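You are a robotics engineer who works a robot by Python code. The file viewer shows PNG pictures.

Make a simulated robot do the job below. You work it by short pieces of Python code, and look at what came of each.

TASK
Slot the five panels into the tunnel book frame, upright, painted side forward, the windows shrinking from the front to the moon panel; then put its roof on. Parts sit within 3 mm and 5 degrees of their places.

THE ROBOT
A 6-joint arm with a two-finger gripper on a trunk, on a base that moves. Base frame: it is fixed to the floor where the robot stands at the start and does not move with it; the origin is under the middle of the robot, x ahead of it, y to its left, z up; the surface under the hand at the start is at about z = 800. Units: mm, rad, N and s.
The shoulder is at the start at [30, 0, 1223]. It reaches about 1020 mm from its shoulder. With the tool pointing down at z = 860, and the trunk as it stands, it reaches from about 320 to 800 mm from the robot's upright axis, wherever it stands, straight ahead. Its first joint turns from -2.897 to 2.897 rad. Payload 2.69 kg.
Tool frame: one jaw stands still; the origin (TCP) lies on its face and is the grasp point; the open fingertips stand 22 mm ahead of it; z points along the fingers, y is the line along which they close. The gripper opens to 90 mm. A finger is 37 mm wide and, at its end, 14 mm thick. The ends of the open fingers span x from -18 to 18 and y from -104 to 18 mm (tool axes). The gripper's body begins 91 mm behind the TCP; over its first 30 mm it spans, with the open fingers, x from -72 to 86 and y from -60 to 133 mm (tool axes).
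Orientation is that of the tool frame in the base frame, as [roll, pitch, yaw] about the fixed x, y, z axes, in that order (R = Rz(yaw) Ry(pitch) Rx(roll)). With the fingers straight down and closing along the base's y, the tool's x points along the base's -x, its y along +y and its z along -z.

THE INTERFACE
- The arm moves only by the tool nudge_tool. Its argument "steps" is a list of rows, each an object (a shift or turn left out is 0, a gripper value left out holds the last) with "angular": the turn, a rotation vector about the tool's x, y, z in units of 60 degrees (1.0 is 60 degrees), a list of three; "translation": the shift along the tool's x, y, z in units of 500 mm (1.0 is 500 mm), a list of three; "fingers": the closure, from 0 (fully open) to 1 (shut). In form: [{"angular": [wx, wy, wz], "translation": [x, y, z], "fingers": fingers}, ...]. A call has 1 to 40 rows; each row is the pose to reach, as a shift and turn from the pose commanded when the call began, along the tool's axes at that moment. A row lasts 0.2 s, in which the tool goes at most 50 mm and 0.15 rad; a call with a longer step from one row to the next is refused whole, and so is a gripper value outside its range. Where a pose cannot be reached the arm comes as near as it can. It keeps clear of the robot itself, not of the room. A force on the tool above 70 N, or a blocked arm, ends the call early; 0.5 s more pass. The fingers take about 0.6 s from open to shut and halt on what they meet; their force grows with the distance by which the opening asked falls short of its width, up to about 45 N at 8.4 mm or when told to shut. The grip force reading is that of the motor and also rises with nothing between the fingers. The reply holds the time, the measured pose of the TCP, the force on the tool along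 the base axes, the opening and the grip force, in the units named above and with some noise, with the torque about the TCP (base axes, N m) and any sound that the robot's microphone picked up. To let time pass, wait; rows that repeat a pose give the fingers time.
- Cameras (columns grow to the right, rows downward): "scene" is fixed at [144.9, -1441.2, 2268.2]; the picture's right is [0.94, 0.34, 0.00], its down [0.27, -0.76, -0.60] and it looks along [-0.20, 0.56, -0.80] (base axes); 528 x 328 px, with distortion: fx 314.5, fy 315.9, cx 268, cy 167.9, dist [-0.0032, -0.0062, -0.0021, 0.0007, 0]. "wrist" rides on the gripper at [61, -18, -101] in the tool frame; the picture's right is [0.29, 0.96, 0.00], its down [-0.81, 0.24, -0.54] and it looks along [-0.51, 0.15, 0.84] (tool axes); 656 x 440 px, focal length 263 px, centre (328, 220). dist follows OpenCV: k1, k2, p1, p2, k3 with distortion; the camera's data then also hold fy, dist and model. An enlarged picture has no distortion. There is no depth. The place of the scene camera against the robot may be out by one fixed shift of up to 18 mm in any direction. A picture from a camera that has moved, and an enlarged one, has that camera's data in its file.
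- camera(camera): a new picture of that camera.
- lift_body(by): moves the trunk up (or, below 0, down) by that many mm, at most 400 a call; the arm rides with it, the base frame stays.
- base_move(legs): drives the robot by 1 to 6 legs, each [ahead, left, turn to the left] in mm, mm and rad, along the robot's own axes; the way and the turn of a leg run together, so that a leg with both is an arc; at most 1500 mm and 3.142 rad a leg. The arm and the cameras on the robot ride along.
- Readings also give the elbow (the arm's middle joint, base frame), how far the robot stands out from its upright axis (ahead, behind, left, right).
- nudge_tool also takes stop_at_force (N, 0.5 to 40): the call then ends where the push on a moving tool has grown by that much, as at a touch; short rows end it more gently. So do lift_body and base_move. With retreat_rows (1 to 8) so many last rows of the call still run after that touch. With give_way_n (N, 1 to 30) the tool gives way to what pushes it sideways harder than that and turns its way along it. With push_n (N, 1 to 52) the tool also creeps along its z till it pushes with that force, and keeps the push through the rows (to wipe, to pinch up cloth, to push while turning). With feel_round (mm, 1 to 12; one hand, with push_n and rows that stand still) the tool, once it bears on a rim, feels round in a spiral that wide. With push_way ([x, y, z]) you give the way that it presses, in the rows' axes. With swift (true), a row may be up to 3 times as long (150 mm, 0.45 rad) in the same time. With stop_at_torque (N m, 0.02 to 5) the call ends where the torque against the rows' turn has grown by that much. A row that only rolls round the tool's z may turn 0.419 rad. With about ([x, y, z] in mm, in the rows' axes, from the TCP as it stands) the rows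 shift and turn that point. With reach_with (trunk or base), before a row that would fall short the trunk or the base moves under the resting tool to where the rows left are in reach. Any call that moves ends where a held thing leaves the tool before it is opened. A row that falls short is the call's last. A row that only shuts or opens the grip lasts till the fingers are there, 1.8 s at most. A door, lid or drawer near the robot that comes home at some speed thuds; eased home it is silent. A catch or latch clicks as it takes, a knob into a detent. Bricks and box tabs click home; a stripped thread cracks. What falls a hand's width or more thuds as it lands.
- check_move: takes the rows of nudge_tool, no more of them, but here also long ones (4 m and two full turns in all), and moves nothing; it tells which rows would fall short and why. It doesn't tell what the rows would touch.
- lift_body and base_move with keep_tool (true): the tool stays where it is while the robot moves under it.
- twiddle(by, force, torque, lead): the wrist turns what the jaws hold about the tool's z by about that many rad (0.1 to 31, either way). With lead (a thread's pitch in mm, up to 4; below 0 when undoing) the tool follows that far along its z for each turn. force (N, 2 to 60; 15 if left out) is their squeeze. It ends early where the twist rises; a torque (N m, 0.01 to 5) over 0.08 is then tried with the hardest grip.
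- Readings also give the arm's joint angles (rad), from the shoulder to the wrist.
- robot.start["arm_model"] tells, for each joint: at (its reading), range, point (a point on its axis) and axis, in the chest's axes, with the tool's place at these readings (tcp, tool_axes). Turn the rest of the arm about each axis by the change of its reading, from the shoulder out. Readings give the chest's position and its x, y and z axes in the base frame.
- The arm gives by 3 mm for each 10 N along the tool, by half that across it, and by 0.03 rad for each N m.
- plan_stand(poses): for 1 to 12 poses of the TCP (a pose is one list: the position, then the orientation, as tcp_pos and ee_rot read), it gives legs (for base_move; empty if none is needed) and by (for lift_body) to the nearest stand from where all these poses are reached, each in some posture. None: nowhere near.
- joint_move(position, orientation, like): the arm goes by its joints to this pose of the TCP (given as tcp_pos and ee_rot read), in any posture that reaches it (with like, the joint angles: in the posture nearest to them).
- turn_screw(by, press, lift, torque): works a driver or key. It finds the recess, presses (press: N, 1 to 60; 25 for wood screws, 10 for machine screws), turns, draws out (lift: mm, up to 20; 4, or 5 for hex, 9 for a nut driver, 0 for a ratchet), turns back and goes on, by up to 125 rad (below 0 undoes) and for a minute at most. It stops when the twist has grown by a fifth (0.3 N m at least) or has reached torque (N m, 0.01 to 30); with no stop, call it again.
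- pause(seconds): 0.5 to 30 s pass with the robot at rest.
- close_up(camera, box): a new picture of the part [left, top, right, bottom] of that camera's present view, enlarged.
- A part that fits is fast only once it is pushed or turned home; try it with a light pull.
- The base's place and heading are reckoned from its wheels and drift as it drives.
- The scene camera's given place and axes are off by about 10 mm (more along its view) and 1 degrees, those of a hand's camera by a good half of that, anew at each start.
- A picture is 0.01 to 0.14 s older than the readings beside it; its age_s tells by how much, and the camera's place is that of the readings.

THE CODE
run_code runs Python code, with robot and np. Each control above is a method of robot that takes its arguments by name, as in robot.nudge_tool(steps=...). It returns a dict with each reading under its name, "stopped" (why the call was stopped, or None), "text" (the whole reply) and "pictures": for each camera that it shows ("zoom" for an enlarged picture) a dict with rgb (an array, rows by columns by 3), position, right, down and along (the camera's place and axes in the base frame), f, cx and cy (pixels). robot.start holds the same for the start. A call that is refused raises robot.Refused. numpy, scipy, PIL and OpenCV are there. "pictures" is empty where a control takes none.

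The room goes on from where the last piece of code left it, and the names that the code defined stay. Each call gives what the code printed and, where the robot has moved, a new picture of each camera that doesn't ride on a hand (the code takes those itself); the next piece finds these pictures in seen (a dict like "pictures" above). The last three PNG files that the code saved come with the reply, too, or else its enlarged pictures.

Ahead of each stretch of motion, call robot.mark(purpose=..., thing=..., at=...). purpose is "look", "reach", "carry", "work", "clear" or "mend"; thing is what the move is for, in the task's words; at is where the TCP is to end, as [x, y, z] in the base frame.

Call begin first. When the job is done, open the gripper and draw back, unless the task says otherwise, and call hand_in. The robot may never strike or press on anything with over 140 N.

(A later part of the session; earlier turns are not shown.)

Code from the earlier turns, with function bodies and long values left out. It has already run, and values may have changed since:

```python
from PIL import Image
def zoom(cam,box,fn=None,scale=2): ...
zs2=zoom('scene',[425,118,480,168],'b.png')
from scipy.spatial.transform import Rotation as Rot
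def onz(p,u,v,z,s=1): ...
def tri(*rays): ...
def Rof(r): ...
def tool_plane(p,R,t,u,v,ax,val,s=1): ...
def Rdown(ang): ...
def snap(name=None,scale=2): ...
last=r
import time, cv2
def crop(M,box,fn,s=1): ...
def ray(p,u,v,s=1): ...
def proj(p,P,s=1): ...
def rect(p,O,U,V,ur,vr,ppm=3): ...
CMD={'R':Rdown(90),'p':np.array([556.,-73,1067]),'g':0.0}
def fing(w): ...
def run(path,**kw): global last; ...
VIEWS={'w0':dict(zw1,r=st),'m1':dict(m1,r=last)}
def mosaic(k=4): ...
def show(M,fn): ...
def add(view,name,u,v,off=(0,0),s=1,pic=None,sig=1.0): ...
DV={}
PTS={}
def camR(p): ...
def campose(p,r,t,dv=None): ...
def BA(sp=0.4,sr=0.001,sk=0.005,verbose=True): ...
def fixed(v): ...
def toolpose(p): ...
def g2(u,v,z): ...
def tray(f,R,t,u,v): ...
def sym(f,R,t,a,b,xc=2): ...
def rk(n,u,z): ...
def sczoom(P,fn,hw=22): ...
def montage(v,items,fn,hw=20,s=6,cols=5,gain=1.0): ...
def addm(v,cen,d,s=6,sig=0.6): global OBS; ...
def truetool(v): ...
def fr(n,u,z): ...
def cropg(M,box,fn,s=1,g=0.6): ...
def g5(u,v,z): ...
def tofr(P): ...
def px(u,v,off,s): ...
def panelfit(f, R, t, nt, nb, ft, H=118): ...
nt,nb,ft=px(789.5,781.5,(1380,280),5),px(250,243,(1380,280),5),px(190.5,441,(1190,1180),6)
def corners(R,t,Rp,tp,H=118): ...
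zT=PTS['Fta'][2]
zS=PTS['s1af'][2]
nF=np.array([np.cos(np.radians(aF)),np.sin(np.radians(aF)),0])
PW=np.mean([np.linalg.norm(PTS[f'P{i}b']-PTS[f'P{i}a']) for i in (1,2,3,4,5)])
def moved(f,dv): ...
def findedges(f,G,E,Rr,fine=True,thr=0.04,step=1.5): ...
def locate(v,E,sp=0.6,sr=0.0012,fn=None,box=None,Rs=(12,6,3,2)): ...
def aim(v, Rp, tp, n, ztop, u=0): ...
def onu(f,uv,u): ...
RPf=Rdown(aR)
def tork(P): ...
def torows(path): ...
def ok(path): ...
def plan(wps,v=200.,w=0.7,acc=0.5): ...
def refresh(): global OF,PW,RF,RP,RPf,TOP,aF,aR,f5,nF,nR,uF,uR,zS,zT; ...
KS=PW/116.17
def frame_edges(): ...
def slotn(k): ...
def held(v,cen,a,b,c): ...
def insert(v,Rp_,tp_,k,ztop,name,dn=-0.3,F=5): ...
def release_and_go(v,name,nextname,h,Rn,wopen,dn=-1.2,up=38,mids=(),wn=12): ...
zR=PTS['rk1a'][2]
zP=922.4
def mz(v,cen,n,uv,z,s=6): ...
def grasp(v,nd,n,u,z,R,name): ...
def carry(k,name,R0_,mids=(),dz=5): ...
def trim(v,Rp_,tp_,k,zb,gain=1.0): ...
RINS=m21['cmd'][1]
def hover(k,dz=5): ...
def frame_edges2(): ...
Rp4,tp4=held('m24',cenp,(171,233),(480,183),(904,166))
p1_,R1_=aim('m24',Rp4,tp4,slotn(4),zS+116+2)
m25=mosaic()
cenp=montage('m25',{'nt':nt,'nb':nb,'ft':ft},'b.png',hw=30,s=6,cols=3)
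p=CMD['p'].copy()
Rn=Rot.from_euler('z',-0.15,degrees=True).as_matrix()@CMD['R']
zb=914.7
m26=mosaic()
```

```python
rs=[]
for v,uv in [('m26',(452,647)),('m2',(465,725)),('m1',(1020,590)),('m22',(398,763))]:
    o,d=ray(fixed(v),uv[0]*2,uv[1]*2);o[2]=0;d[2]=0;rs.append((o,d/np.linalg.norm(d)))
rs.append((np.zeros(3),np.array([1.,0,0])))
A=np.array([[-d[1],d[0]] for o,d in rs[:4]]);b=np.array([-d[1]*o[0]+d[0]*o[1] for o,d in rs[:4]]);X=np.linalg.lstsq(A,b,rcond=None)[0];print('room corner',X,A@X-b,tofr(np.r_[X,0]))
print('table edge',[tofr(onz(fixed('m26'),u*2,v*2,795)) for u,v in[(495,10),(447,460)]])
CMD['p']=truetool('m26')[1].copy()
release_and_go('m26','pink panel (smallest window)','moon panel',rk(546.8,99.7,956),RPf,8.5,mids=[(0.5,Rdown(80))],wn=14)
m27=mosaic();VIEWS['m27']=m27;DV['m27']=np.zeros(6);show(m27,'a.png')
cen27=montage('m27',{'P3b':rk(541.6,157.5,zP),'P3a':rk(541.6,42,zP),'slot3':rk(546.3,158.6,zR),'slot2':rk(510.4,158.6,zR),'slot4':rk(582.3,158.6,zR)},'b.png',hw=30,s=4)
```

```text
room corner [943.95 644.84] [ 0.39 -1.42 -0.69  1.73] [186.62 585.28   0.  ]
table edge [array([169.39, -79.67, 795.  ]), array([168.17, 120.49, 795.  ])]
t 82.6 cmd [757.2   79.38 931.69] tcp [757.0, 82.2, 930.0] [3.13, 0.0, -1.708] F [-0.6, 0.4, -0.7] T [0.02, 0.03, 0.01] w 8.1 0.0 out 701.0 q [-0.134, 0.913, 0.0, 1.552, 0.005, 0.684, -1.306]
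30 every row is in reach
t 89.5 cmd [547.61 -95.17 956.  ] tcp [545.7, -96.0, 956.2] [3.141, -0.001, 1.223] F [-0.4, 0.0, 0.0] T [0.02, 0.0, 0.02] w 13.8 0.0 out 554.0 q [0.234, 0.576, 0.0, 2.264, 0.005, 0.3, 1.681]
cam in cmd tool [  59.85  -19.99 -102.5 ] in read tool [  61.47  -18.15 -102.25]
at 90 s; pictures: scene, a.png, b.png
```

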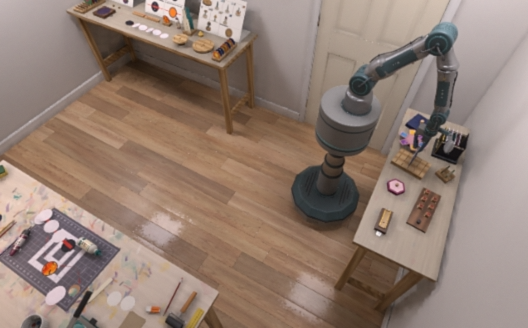

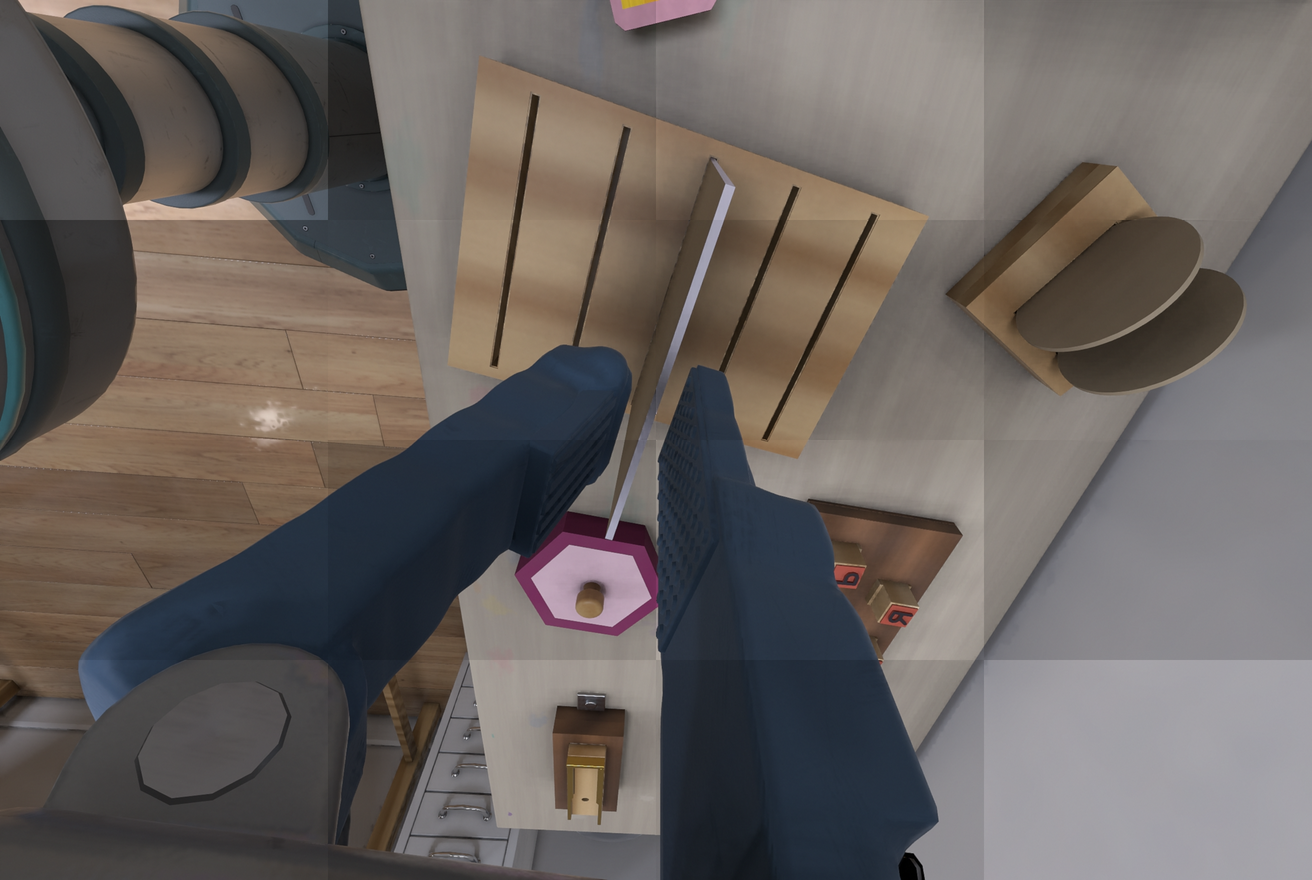

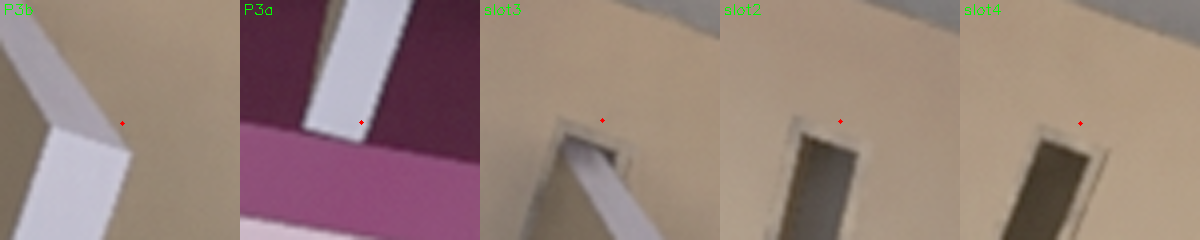

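```python
Q={n:tork(mz('m27',cen27,n,uv,z,4)) for n,uv,z in [('P3b',(92,139),zP),('P3a',(333,135),zP),('slot3',(597,131),zR),('slot2',(835,129),zR),('slot4',(1074,135),zR)]};print(Q)
R,t=truetool('m27');print('tool',tork(t),np.degrees(Rot.from_matrix(RPf.T@R).as_rotvec()))
ns=np.mean([Q[k][0] for k in('slot2','slot3','slot4')]);u=Q['P3b'][1]-PW/2
assert abs(ns-546)<1.5
grasp('m27',ns+1.5,ns+1.5,u+0.5,923.6,RPf,'moon panel')
m28=mosaic();VIEWS['m28']=m28;print(tork(toolpose(m28)[1]));cenp=montage('m28',{'nt':nt,'nb':nb,'ft':ft},'b.png',hw=30,s=6,cols=3)
```

```text
{'P3b': array([540.92, 156.86, 922.4 ]), 'P3a': array([540.63,  40.92, 922.4 ]), 'slot3': array([546.22, 158.06, 820.11]), 'slot2': array([510.25, 158.2 , 820.11]), 'slot4': array([582.25, 158.01, 820.11])}
tool [544.89  98.93 957.28] [-0.    0.2  -0.07]
t 91.7 cmd [548.42 -95.69 923.6 ] tcp [549.7, -93.0, 920.9] [3.141, -0.001, 1.223] F [-0.9, 0.0, 0.2] T [0.0, -0.03, -0.01] w 13.8 0.1 out 557.0 q [0.23, 0.667, 0.0, 2.243, 0.007, 0.229, 1.684]
t 92.5 cmd [548.42 -95.69 923.6 ] tcp [549.6, -93.2, 920.7] [-3.14, -0.001, 1.221] F [-0.8, 0.1, 0.1] T [0.07, 0.0, -0.01] w 2.1 41.1 out 557.0 q [0.23, 0.668, 0.0, 2.241, 0.009, 0.23, 1.682]
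cam in cmd tool [  61.89  -16.81 -100.1 ] in read tool [  59.29  -17.07 -102.91]
[548.63 100.76 922.42]
at 93 s; pictures: scene, b.png
```

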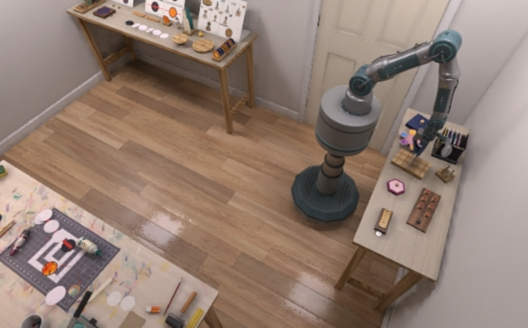

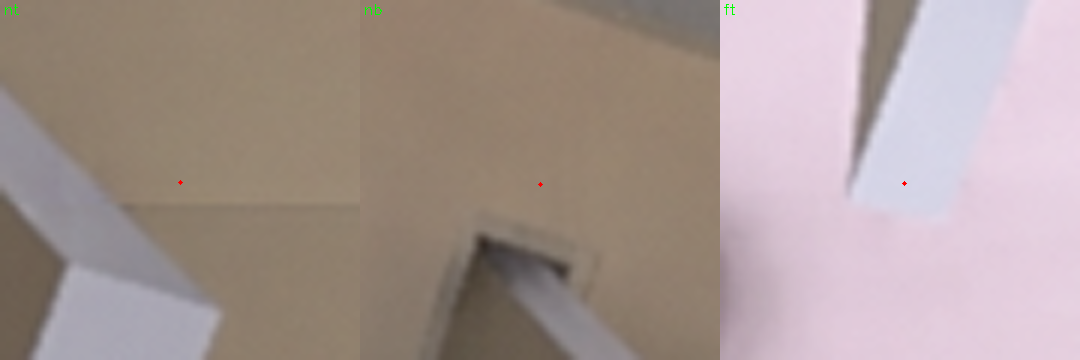

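```python
tpe=np.array([-2.4,-0.45,-0.4])
CMD['p']=(toolpose(m28)[1]+CMD['p'])/2
carry(5,'moon panel',RPf,mids=[(0.40,Rdown(76)),(0.82,RINS)],dz=5.5)
m29=mosaic();VIEWS['m29']=m29;locate('m29',frame_edges2(),Rs=(12,6,3.5,3,2),fn='a.png',box=[1200,200,2100,1100])
cenp=montage('m29',{'nt':nt,'nb':nb,'ft':ft},'b.png',hw=30,s=6,cols=3)
```

```text
35 every row is in reach
t 100.4 cmd [ 779.9    74.53 1033.46] tcp [780.6, 75.8, 1031.7] [3.131, 0.005, -1.704] F [0.0, 0.0, -0.8] T [-0.02, -0.01, 0.03] w 2.1 41.3 out 724.0 q [-0.117, 0.796, 0.0, 1.457, 0.009, 0.897, -1.326]
cam in cmd tool [  61.43  -20.3  -100.43] in read tool [  62.6   -19.58 -102.33]
dv [-1.56  0.59 -0.36] [-2.99 -0.93 -2.38] {'walla': (48, 0.0), 'innera': (33, -0.2), 'endfa': (7, 0.1), 'wallb': (7, -1.2), 'innerb': (6, 1.4), 'ftendb': (3, -0.9), 'ftin': (41, -0.2), 'endra': (15, -0.1), 'ftout': (37, -0.2), 'roof1': (41, -0.1), 'roof2': (30, -0.7)}
at 100 s; pictures: scene, a.png, b.png
```

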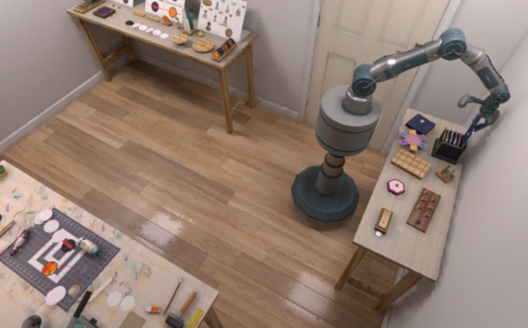

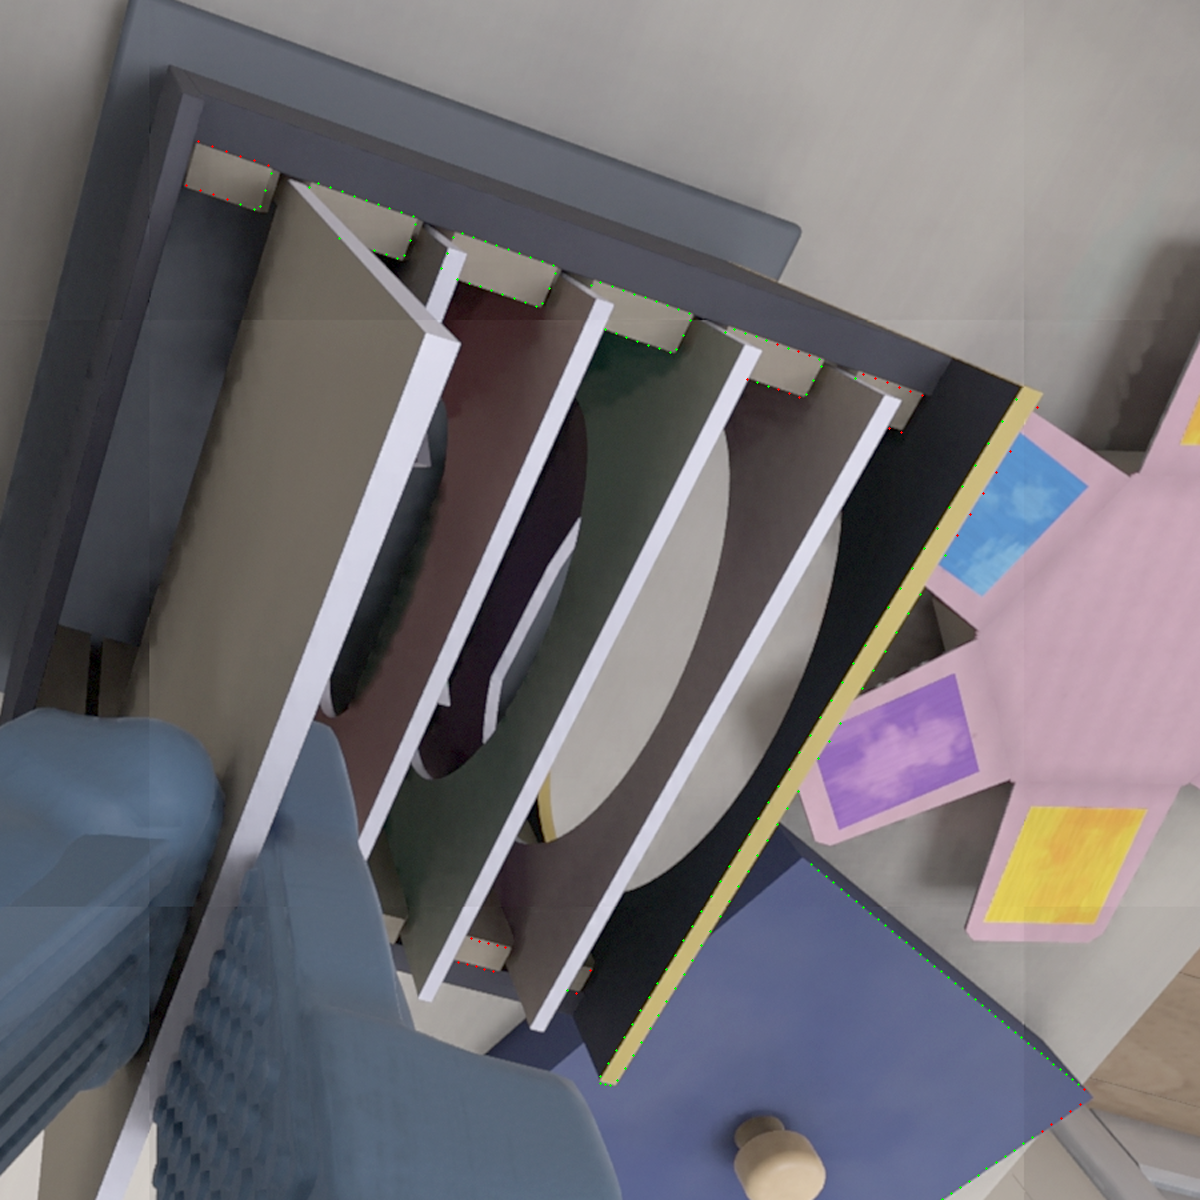

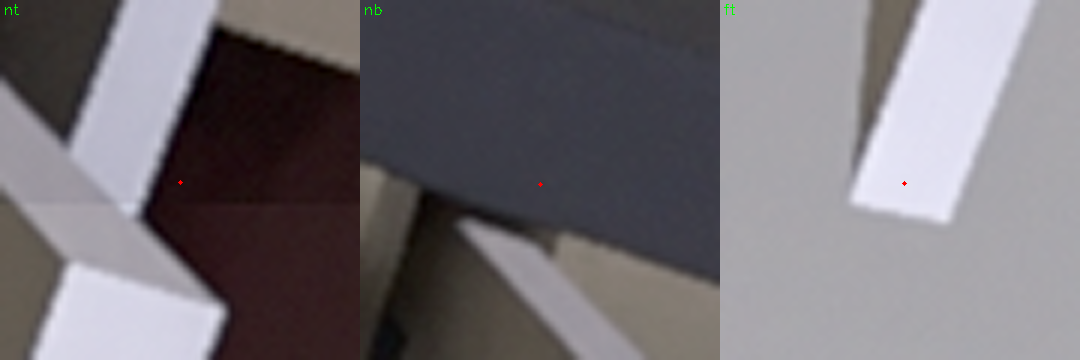

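```python
def frame_edges3(): return [e for e in frame_edges2() if not e[0].startswith('roof')]
locate('m29',frame_edges3(),Rs=(12,6,3.5,3,2),sr=np.array([.0012,.0012,.01]),sp=np.array([2,2,.6]))
Rp5,tp5=held('m29',cenp,(149,284),(494,230),(898,213));print(slotn(5))
p1_,R1_=aim('m29',Rp5,tp5,slotn(5),zS+116+2);print(p1_-CMD['p'],np.degrees(Rot.from_matrix(CMD['R'].T@R1_).as_rotvec()))
z=zoom('scene',[425,118,480,168])
Image.fromarray(np.vstack([z['rgb'],np.clip(128+z['rgb'].astype(int)-zs2['rgb'],0,255).astype(np.uint8)])).resize((1056,1312),Image.LANCZOS).save('a.png')
```

```text
dv [-1.44 -0.25 -0.32] [-0.36  0.04 -6.48] {'walla': (48, -0.0), 'innera': (33, -0.1), 'endfa': (7, -0.1), 'ftenda': (3, 1.2), 'wallb': (8, 0.3), 'innerb': (7, -0.1), 'ftendb': (3, 1.0), 'ftin': (41, -0.1), 'endra': (15, 0.1), 'ftout': (36, -0.3)}
panel in tool [-2.1  -0.45 -0.06] [ 0.17 -0.18 -0.01] res [-0.01  0.03  0.02 -0.05 -0.   -0.    0.15 -0.51 -0.03]
[[ 105.53  -58.87 1032.33]
 [ 105.33   56.86 1033.12]
 [ 104.34  -58.07  916.33]
 [ 104.14   57.66  917.13]]
104.60952168529955
[-0.68  1.11 -2.35] [0.59 0.4  0.1 ]
at 100 s; pictures: a.png
```

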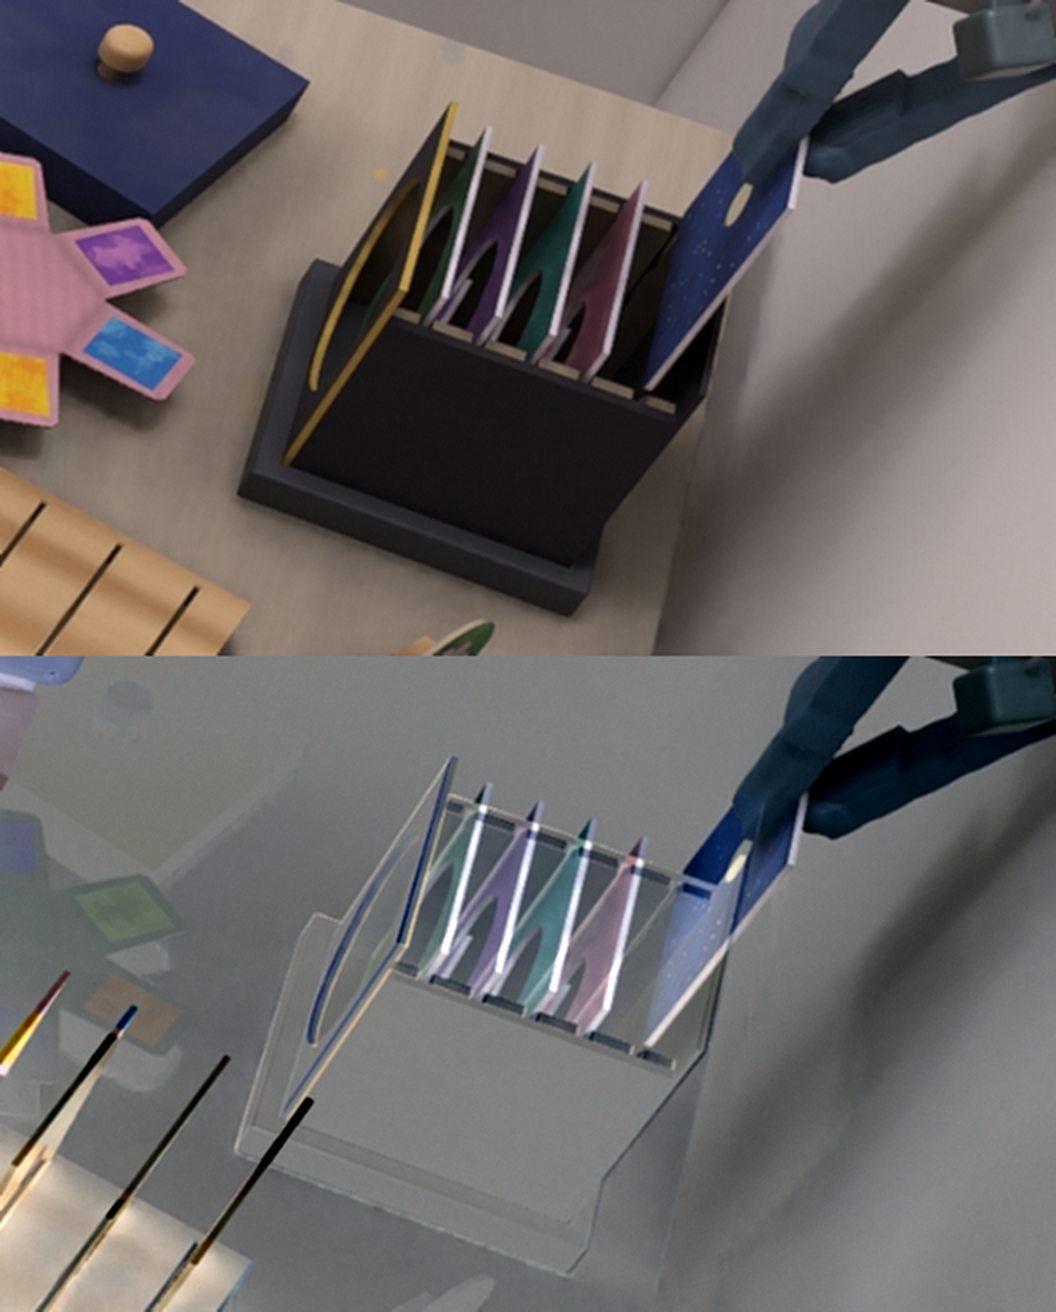

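```python
pa=trim('m29',Rp5,tp5,5,zS+0.3,0.6)-0.15*nF;pb=trim('m29',Rp5,tp5,5,zS-9,0.6)-0.15*nF
pc,Rc=aim('m29',Rp5,tp5,slotn(5)-0.2,zS+116-30);pd,_=aim('m29',Rp5,tp5,slotn(5)-0.4,956)
robot.mark(purpose='carry',thing='moon panel',at=list(map(float,pd)))
run(plan([(pa,CMD['R'],1.0,12),(pb,CMD['R'],1.0,14),(pc,Rc,1.0,25),(pd,Rc,1.0,25)],acc=0.2),stop_at_force=6)
m30=mosaic();VIEWS['m30']=m30
def loc3(v,**k): locate(v,frame_edges3(),Rs=(14,7,3.5,3,2),sr=np.array([.0012,.0012,.01]),sp=np.array([2,2,.6]),**k)
loc3('m30');show(m30,'a.png')
print(np.array([tofr(c) for c in corners(*truetool('m30'),Rp5,tp5,116)]))
zf=sczoom(fr(70,0,930),'b.png',26)
```

```text
t 104.6 cmd [778.83  75.7  956.75] tcp [779.4, 77.6, 956.6] [3.141, -0.007, -1.704] F [2.7, 0.1, 2.3] T [0.07, -0.15, -0.03] w 2.1 41.1 out 722.0 q [-0.124, 0.906, 0.0, 1.477, -0.009, 0.757, -1.304]
cam in cmd tool [  60.74  -20.1  -103.01] in read tool [  63.08  -19.49 -102.97]
dv [-0.43 -0.64 -0.36] [ 0.43 -0.11 -6.06] {'walla': (48, -0.0), 'innera': (24, -0.0), 'endfa': (2, 0.7), 'ftenda': (1, 1.1), 'innerb': (1, 1.1), 'ftin': (41, -0.2), 'endra': (5, -1.5), 'ftout': (26, -0.5)}
[[105.29 -57.84 958.5 ]
 [105.26  57.89 958.01]
 [105.53 -58.34 842.51]
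 [105.51  57.4  842.01]]
at 105 s; pictures: scene, a.png, b.png
```

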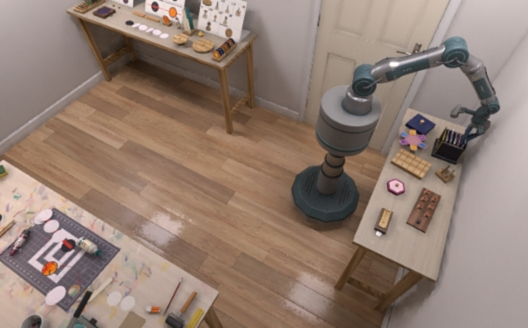

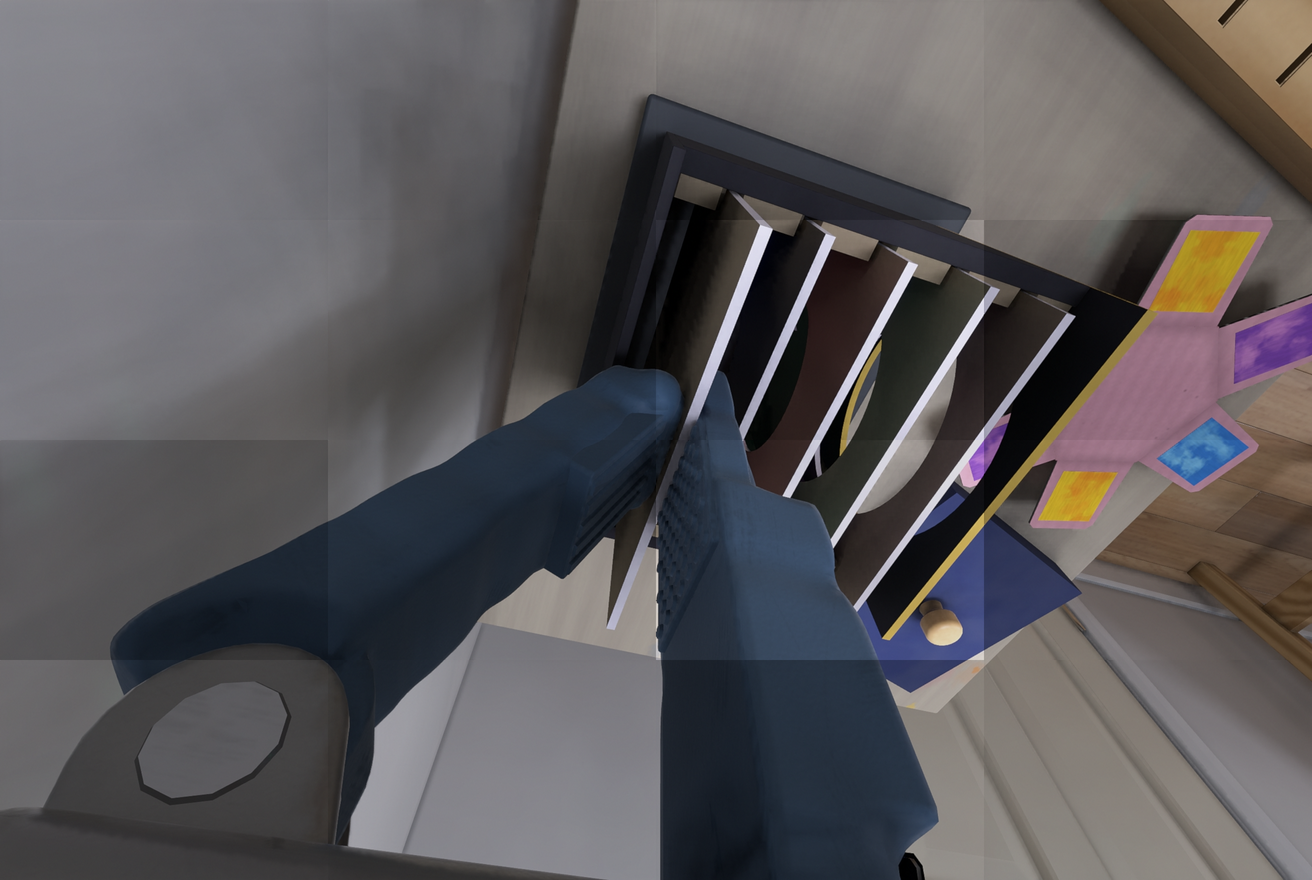

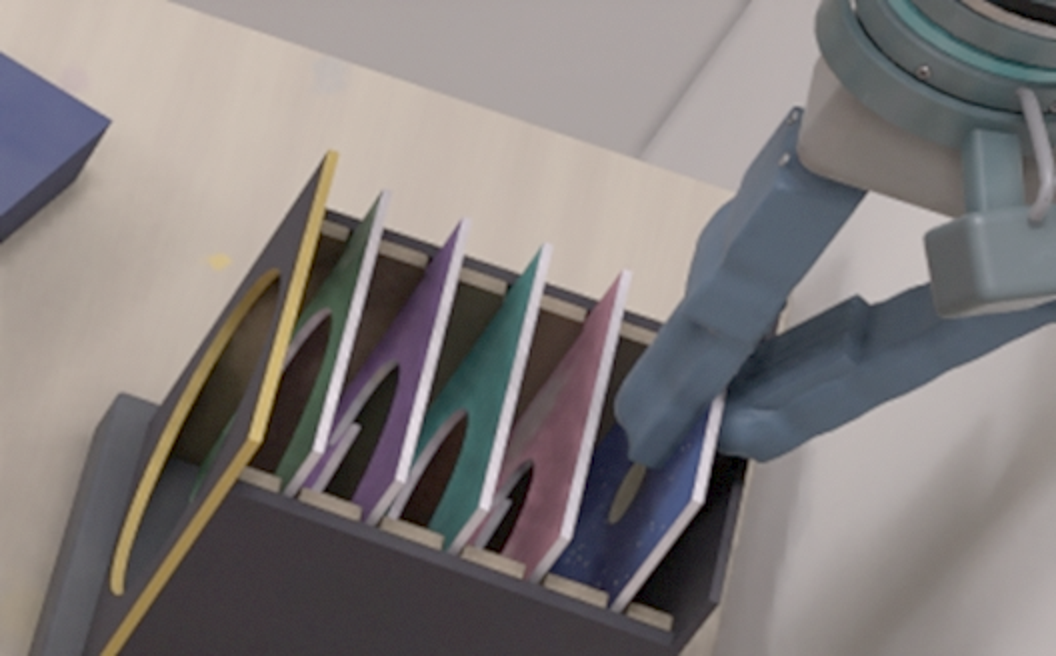

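```python
robot.mark(purpose='clear',thing='moon panel',at=list(map(float,CMD['p']-2.5*nF+[0,0,1])))
run([(CMD['p']-0.3*nF,CMD['R'],fing(9)),(CMD['p']-2.5*nF+[0,0,1],CMD['R'],fing(9))])
m31=mosaic();VIEWS['m31']=m31;loc3('m31');show(m31,'a.png')
zf=sczoom(fr(70,0,930),'b.png',26)
RC=np.mean([PTS[k] for k in('rfA','rfB','rfC','rfD')],0);print(RC,[np.linalg.norm(PTS[a]-PTS[b]) for a,b in(('rfA','rfB'),('rfB','rfC'),('rfC','rfD'),('rfD','rfA'))],PTS['rfClow'])
tiles=[];KO={}
for v in('m1','m22','m20','m29','m26'):
    f=fixed(v);c=np.round(proj(f,RC+[0,0,14])).astype(int);KO[v]=(c[0]-65,c[1]-65)
    tiles.append(cv2.resize((np.clip((f['rgb'][c[1]-65:c[1]+65,c[0]-65:c[0]+65]/255.)**.6,0,1)*255).astype(np.uint8),None,fx=2,fy=2,interpolation=cv2.INTER_CUBIC))
Image.fromarray(np.hstack(tiles)).save('c.png')
```

```text
t 105.4 cmd [776.35  76.05 957.75] tcp [776.4, 77.2, 955.7] [3.139, -0.007, -1.704] F [0.3, -0.4, -0.9] T [-0.02, 0.02, 0.0] w 7.8 0.1 out 719.0 q [-0.126, 0.901, 0.0, 1.489, -0.009, 0.752, -1.302]
cam in cmd tool [  59.99  -19.27 -100.41] in read tool [  61.51  -18.88 -102.32]
dv [-1.94 -1.23 -0.39] [ 0.38 -0.13 -3.72] {'walla': (48, -0.1), 'innera': (29, -0.2), 'endfa': (4, -0.2), 'ftendb': (3, 0.7), 'ftin': (41, -0.1), 'endra': (15, -0.1), 'ftout': (26, -0.7)}
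[574.83 249.12 821.44] [np.float64(131.7264975877797), np.float64(135.74136105713396), np.float64(131.80217554320714), np.float64(135.9269585746621)] [484.57 221.03 794.99]
at 105 s; pictures: scene, a.png, b.png, c.png
```

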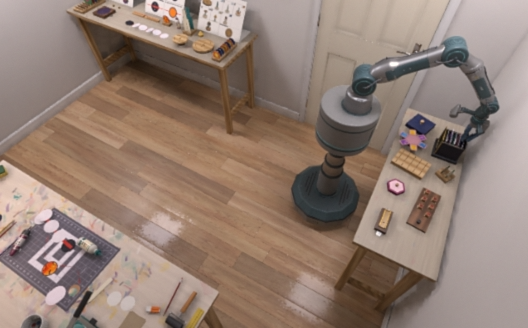

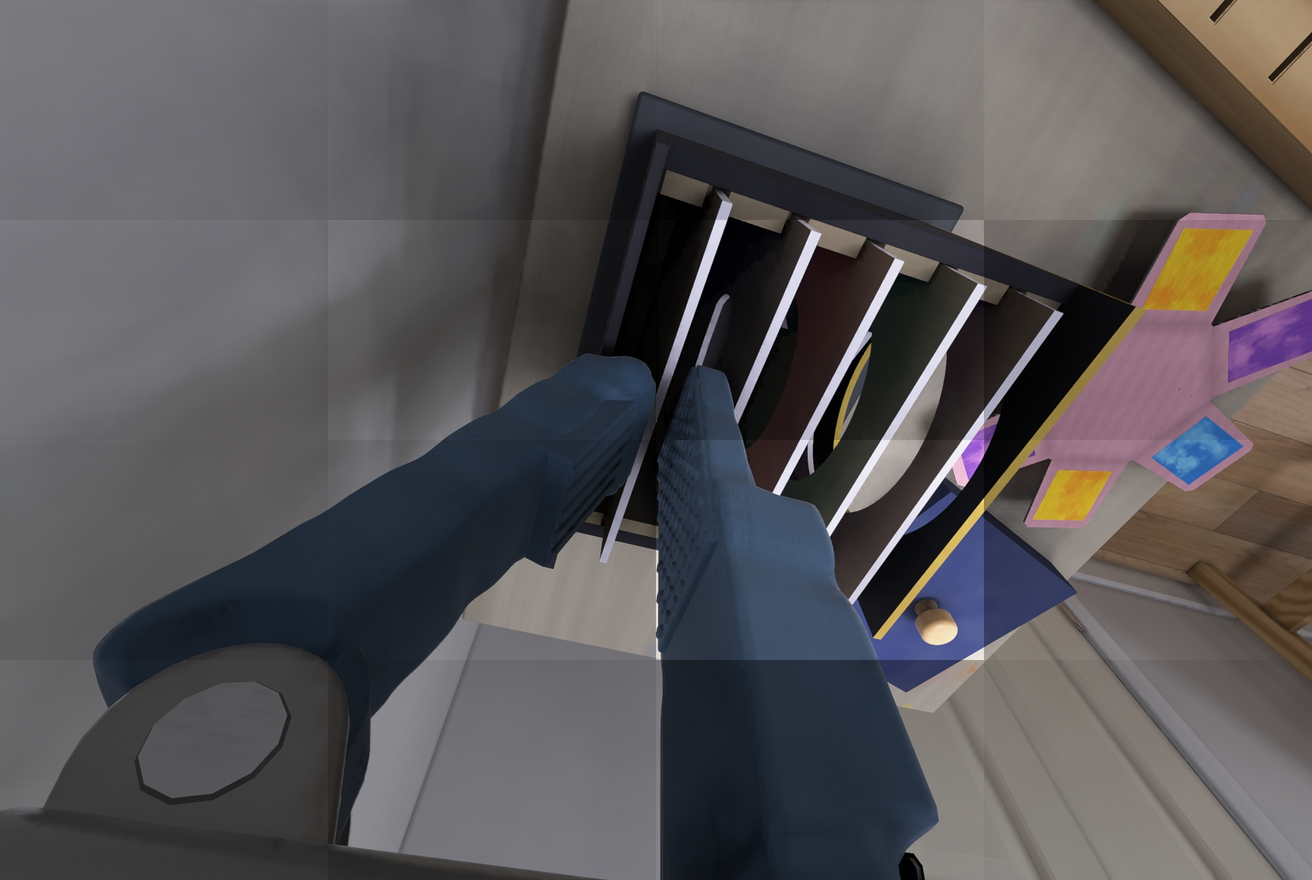

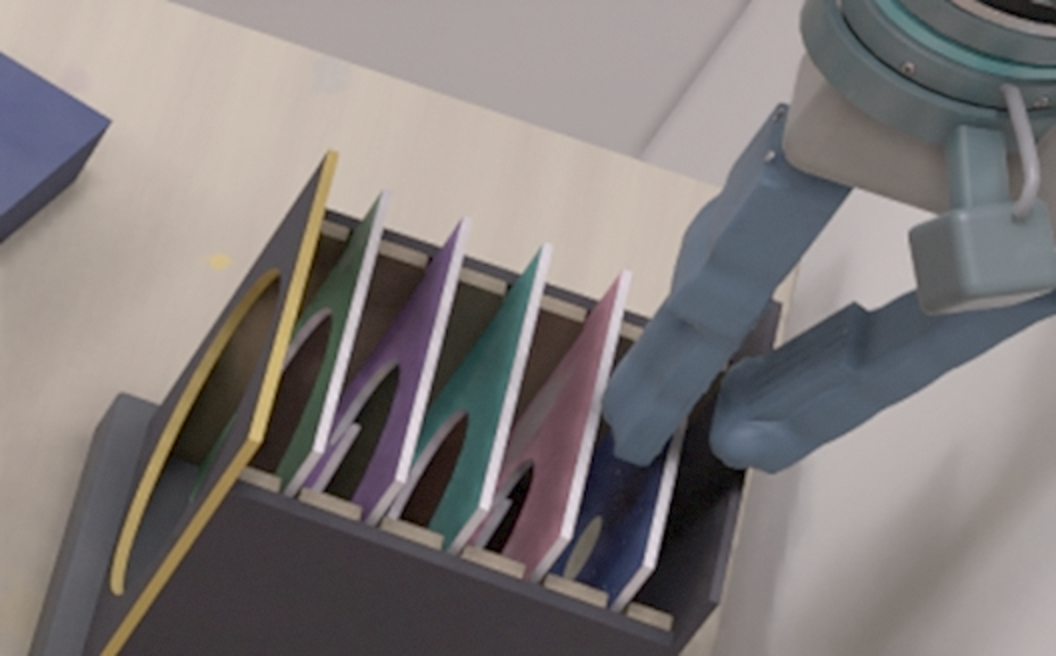

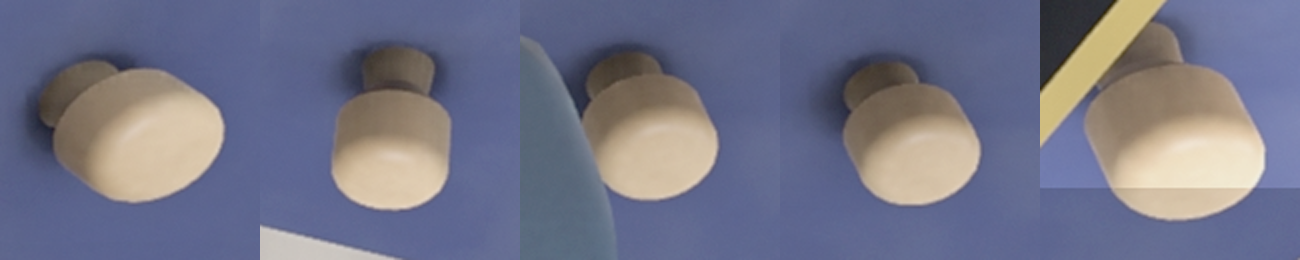

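```python
cen=montage('m31',{**{f'n{k}':fr(slotn(k),-PW/2,930.3) for k in range(1,6)},'f5':fr(slotn(5),PW/2,930.3)},'a.png',cols=6,hw=20,s=5)
A_,B_,C_,D_=[PTS[k] for k in('rfA','rfB','rfC','rfD')]
def unit(v): return v/np.linalg.norm(v)
def gam(a,g=.45): return (np.clip((a/255.)**g,0,1)*255).astype(np.uint8)
rows=[rect(fixed(v),P0,unit(P1-P0),np.array([0,0,-1.]),(-12,148),(-6,36),6) for v,P0,P1 in [('m22',D_,A_),('m3',D_,A_),('m1',C_,D_),('m22',C_,D_)]]
Image.fromarray(gam(np.vstack(rows))).save('b.png')
t=[]
for v in('m22','m1'):
    f=fixed(v);d=RC-f['position'];d[2]=0;d=unit(d)
    t.append(rect(f,RC,np.array([-d[1],d[0],0]),np.array([0,0,-1.]),(-20,20),(-45,15),10))
Image.fromarray(gam(np.hstack(t),.6)).save('c.png')
print([np.degrees(np.arcsin(unit(fixed(v)['position']-RC)[2])) for v in('m22','m1')])
```

```text
[np.float64(30.06195306186895), np.float64(44.18374005575605)]
at 105 s; pictures: a.png, b.png, c.png
```

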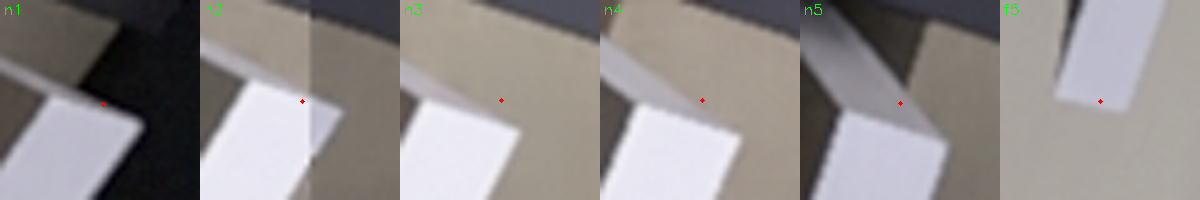

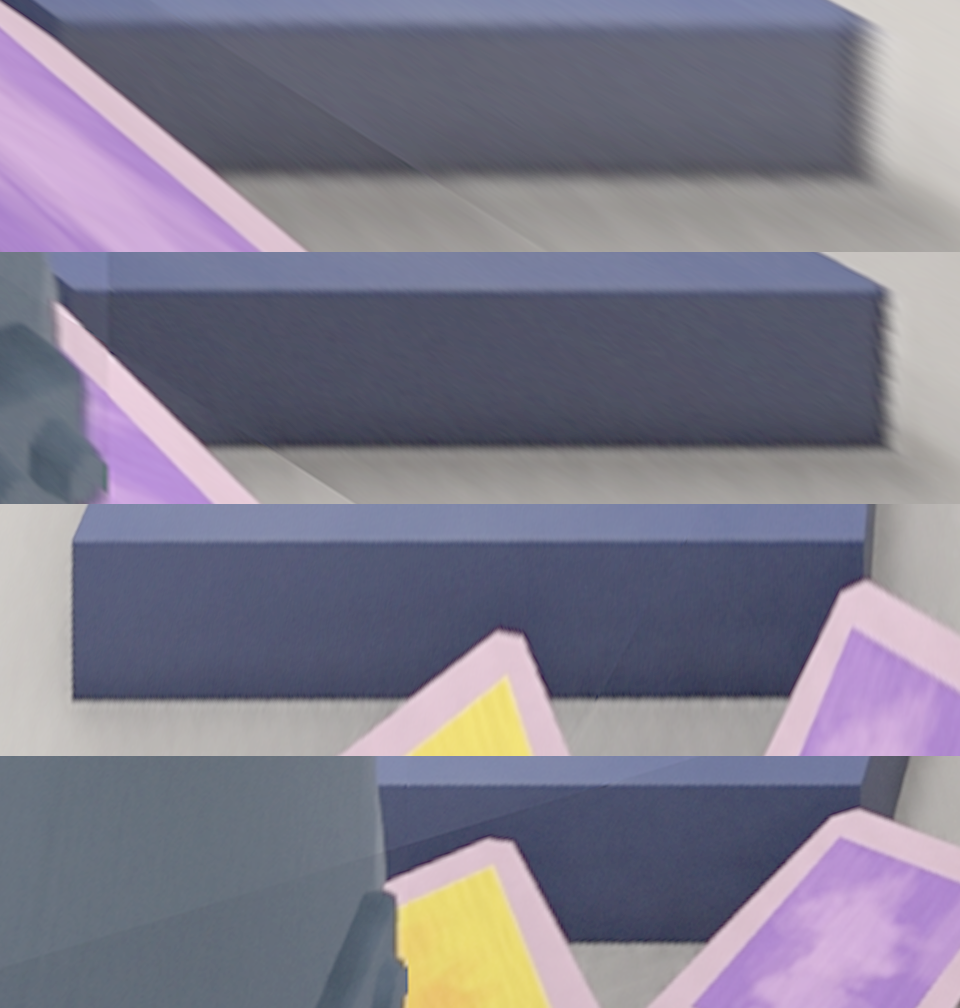

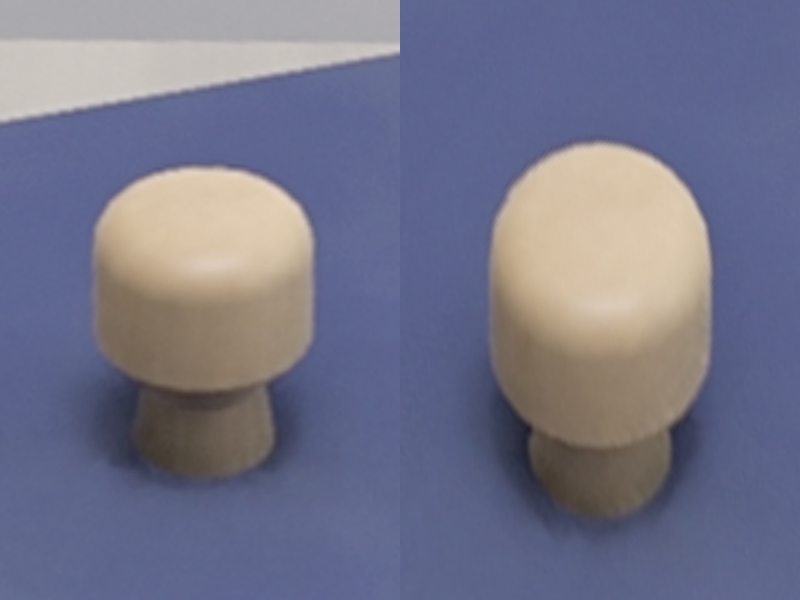

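```python
aRoof=np.mean([np.degrees(np.arctan2(*(D_-C_)[1::-1])),np.degrees(np.arctan2(*(A_-B_)[1::-1])),np.degrees(np.arctan2(*(A_-D_)[1::-1]))-90,np.degrees(np.arctan2(*(B_-C_)[1::-1]))-90]);print(aRoof)
RK=Rdown(180+aRoof);yK=RK[:,1]
CMD['p']=(toolpose(m31)[1]+CMD['p'])/2
p=CMD['p'].copy();h=RC+16*yK;h[2]=882
top=p+[0,0,28];mid=top+(h-top)*0.65;mid[2]=980
path=plan([(top,CMD['R'],fing(9),100),(mid,Rdown(180+aRoof+6),fing(30)),(h+[0,0,25],RK,fing(34)),(h,RK,fing(34),90)],acc=0.4);ok(path)
robot.mark(purpose='reach',thing='roof',at=list(map(float,RC+11*yK+[0,0,29])))
run(path)
m32=mosaic();VIEWS['m32']=m32;DV['m32']=np.zeros(6);show(m32,'a.png')
cen32=montage('m32',{n:PTS[n] for n in 'rfA rfB rfC rfD blue1'.split()},'b.png',hw=30,s=4)
zf=sczoom(CMD['p']+[10,0,-30],'c.png')
```

```text
-28.57333549219181
13 every row is in reach
t 108.4 cmd [560.77 256.77 882.  ] tcp [559.7, 258.6, 881.3] [3.14, 0.001, -2.064] F [0.2, 0.0, 0.6] T [0.01, 0.0, 0.0] w 32.1 0.1 out 504.0 q [-0.562, 0.836, 0.0, 1.988, 0.002, 0.316, -0.515]
cam in cmd tool [  61.19  -20.14 -102.  ] in read tool [  62.3   -21.46 -102.8 ]
at 108 s; pictures: scene, a.png, b.png, c.png
```

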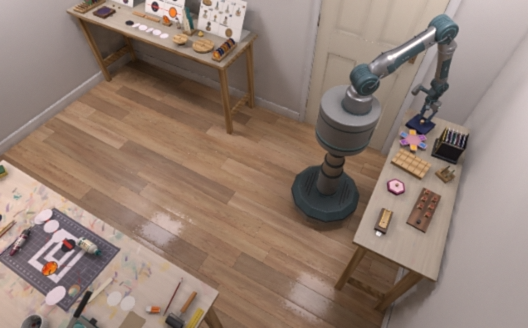

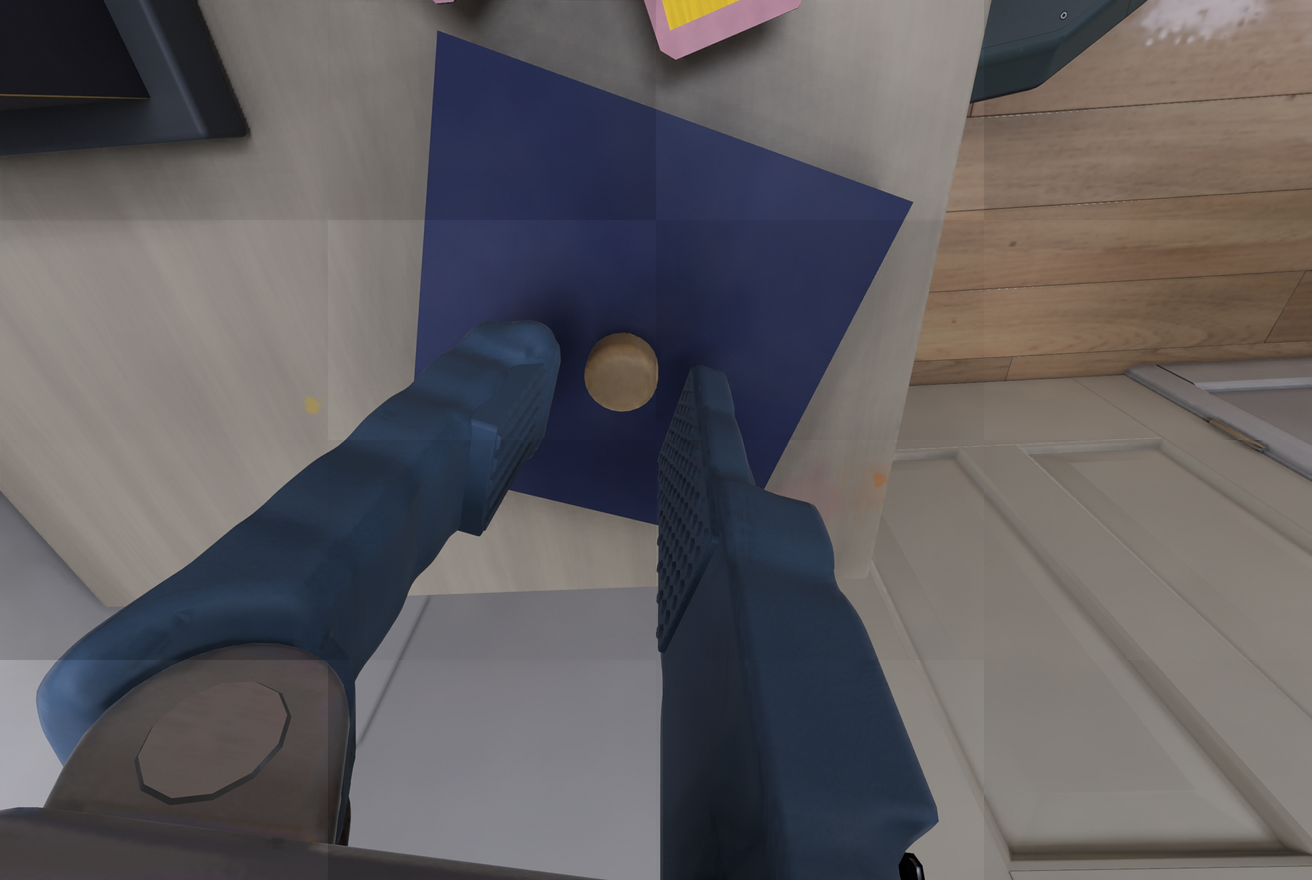

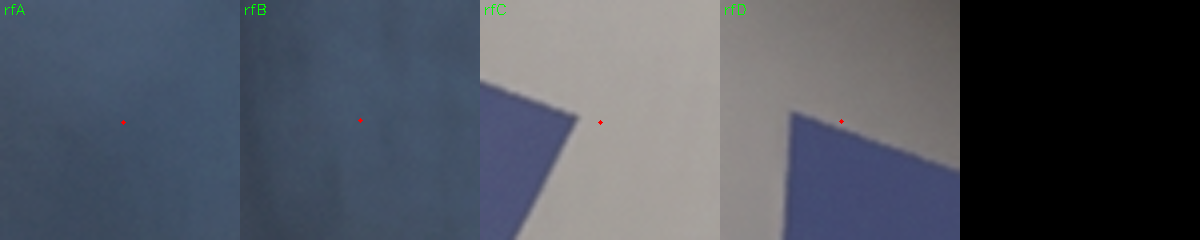

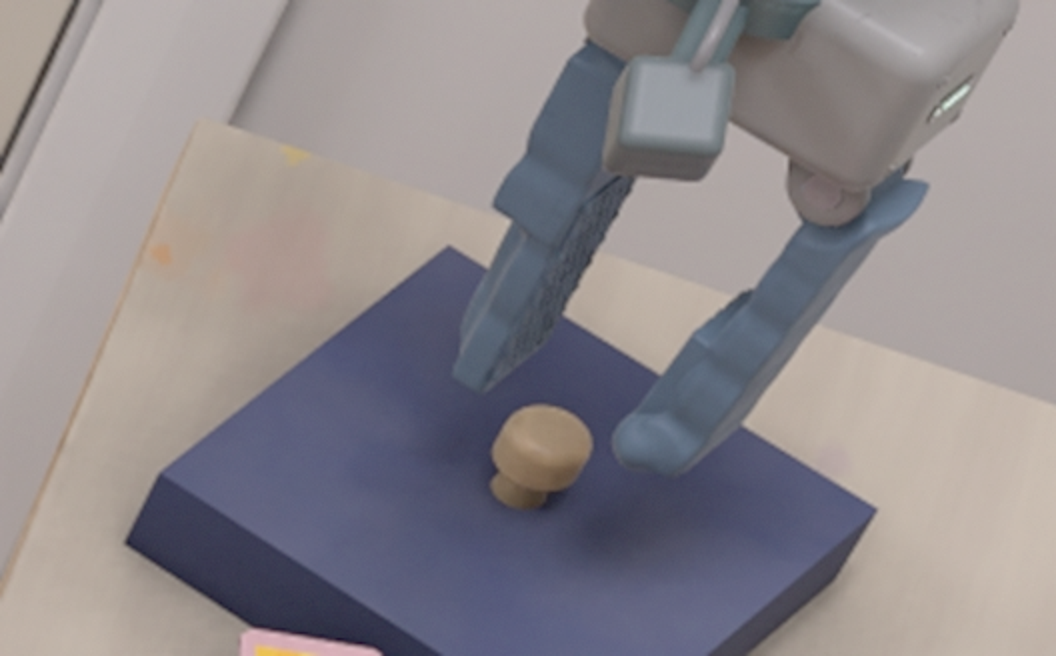

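```python
RL,RS=135.83/2,131.76/2
def roof_edges(R,t):
    # roof frame like the tool's: x along the long side, z down, origin at the top centre
    c=[t+R@[sx*RL,sy*RS,0] for sx,sy in((1,1),(1,-1),(-1,-1),(-1,1))];L=lambda a,b,s:a+(b-a)*s
    return [('near',L(c[0],c[1],.02),L(c[0],c[1],.98),R[:,0],0),('back',L(c[1],c[2],.02),L(c[1],c[2],.5),-R[:,1],0),('far',L(c[2],c[3],.4),L(c[2],c[3],.62),-R[:,0],0),('front',L(c[0],c[3],.02),L(c[0],c[3],.6),R[:,1],0)]
locate('m32',roof_edges(RK,RC),sp=1.5,Rs=(20,10,5,3,2))
R,t=truetool('m32');print('knob in tool',R.T@(RC+[0,0,15]-t),np.degrees(Rot.from_matrix(RK.T@R).as_rotvec()),'seen',R.T@(onz(fixed('m32'),1243,744,RC[2]+16)-t))
CMD['p']=t.copy();g=RC+10.8*yK+[0,0,29.0]
RKc=RK@R.T@CMD['R']
run(plan([(g+3*yK+[0,0,8],RKc,CMD['g']),(g,RKc,CMD['g'])],v=25,acc=0.2),stop_at_force=5)
assert not last['stopped']
run([(g,RKc,1.0)])
m33=mosaic();VIEWS['m33']=m33;DV['m33']=np.zeros(6);show(m33,'a.png')
zf=sczoom(CMD['p']+[10,0,-10],'c.png')
```

```text
dv [-1.21  0.4  -0.88] [ 0.76 -0.33  0.31] {'near': (42, 0.1), 'back': (21, -0.1), 'far': (19, 0.3), 'front': (26, -0.1)}
knob in tool [ -0.68 -15.39  45.58] [-0.01  0.1  -0.22] seen [ -0.27 -15.54  44.58]
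t 110.5 cmd [565.34 254.28 850.44] tcp [563.6, 256.9, 848.8] [3.14, -0.002, -2.074] F [0.4, -0.1, 0.5] T [0.02, 0.02, -0.01] w 32.1 0.0 out 508.0 q [-0.555, 0.913, 0.0, 1.955, 0.002, 0.274, -0.515]
t 111.3 cmd [565.34 254.28 850.44] tcp [563.8, 257.4, 849.3] [3.134, -0.004, -2.074] F [0.8, -0.5, 2.8] T [0.07, 0.13, 0.02] w 19.8 44.6 out 509.0 q [-0.555, 0.913, 0.0, 1.951, 0.014, 0.279, -0.525]
cam in cmd tool [  58.81  -17.45 -101.46] in read tool [  61.37  -19.54 -102.41]
at 111 s; pictures: scene, a.png, c.png
```

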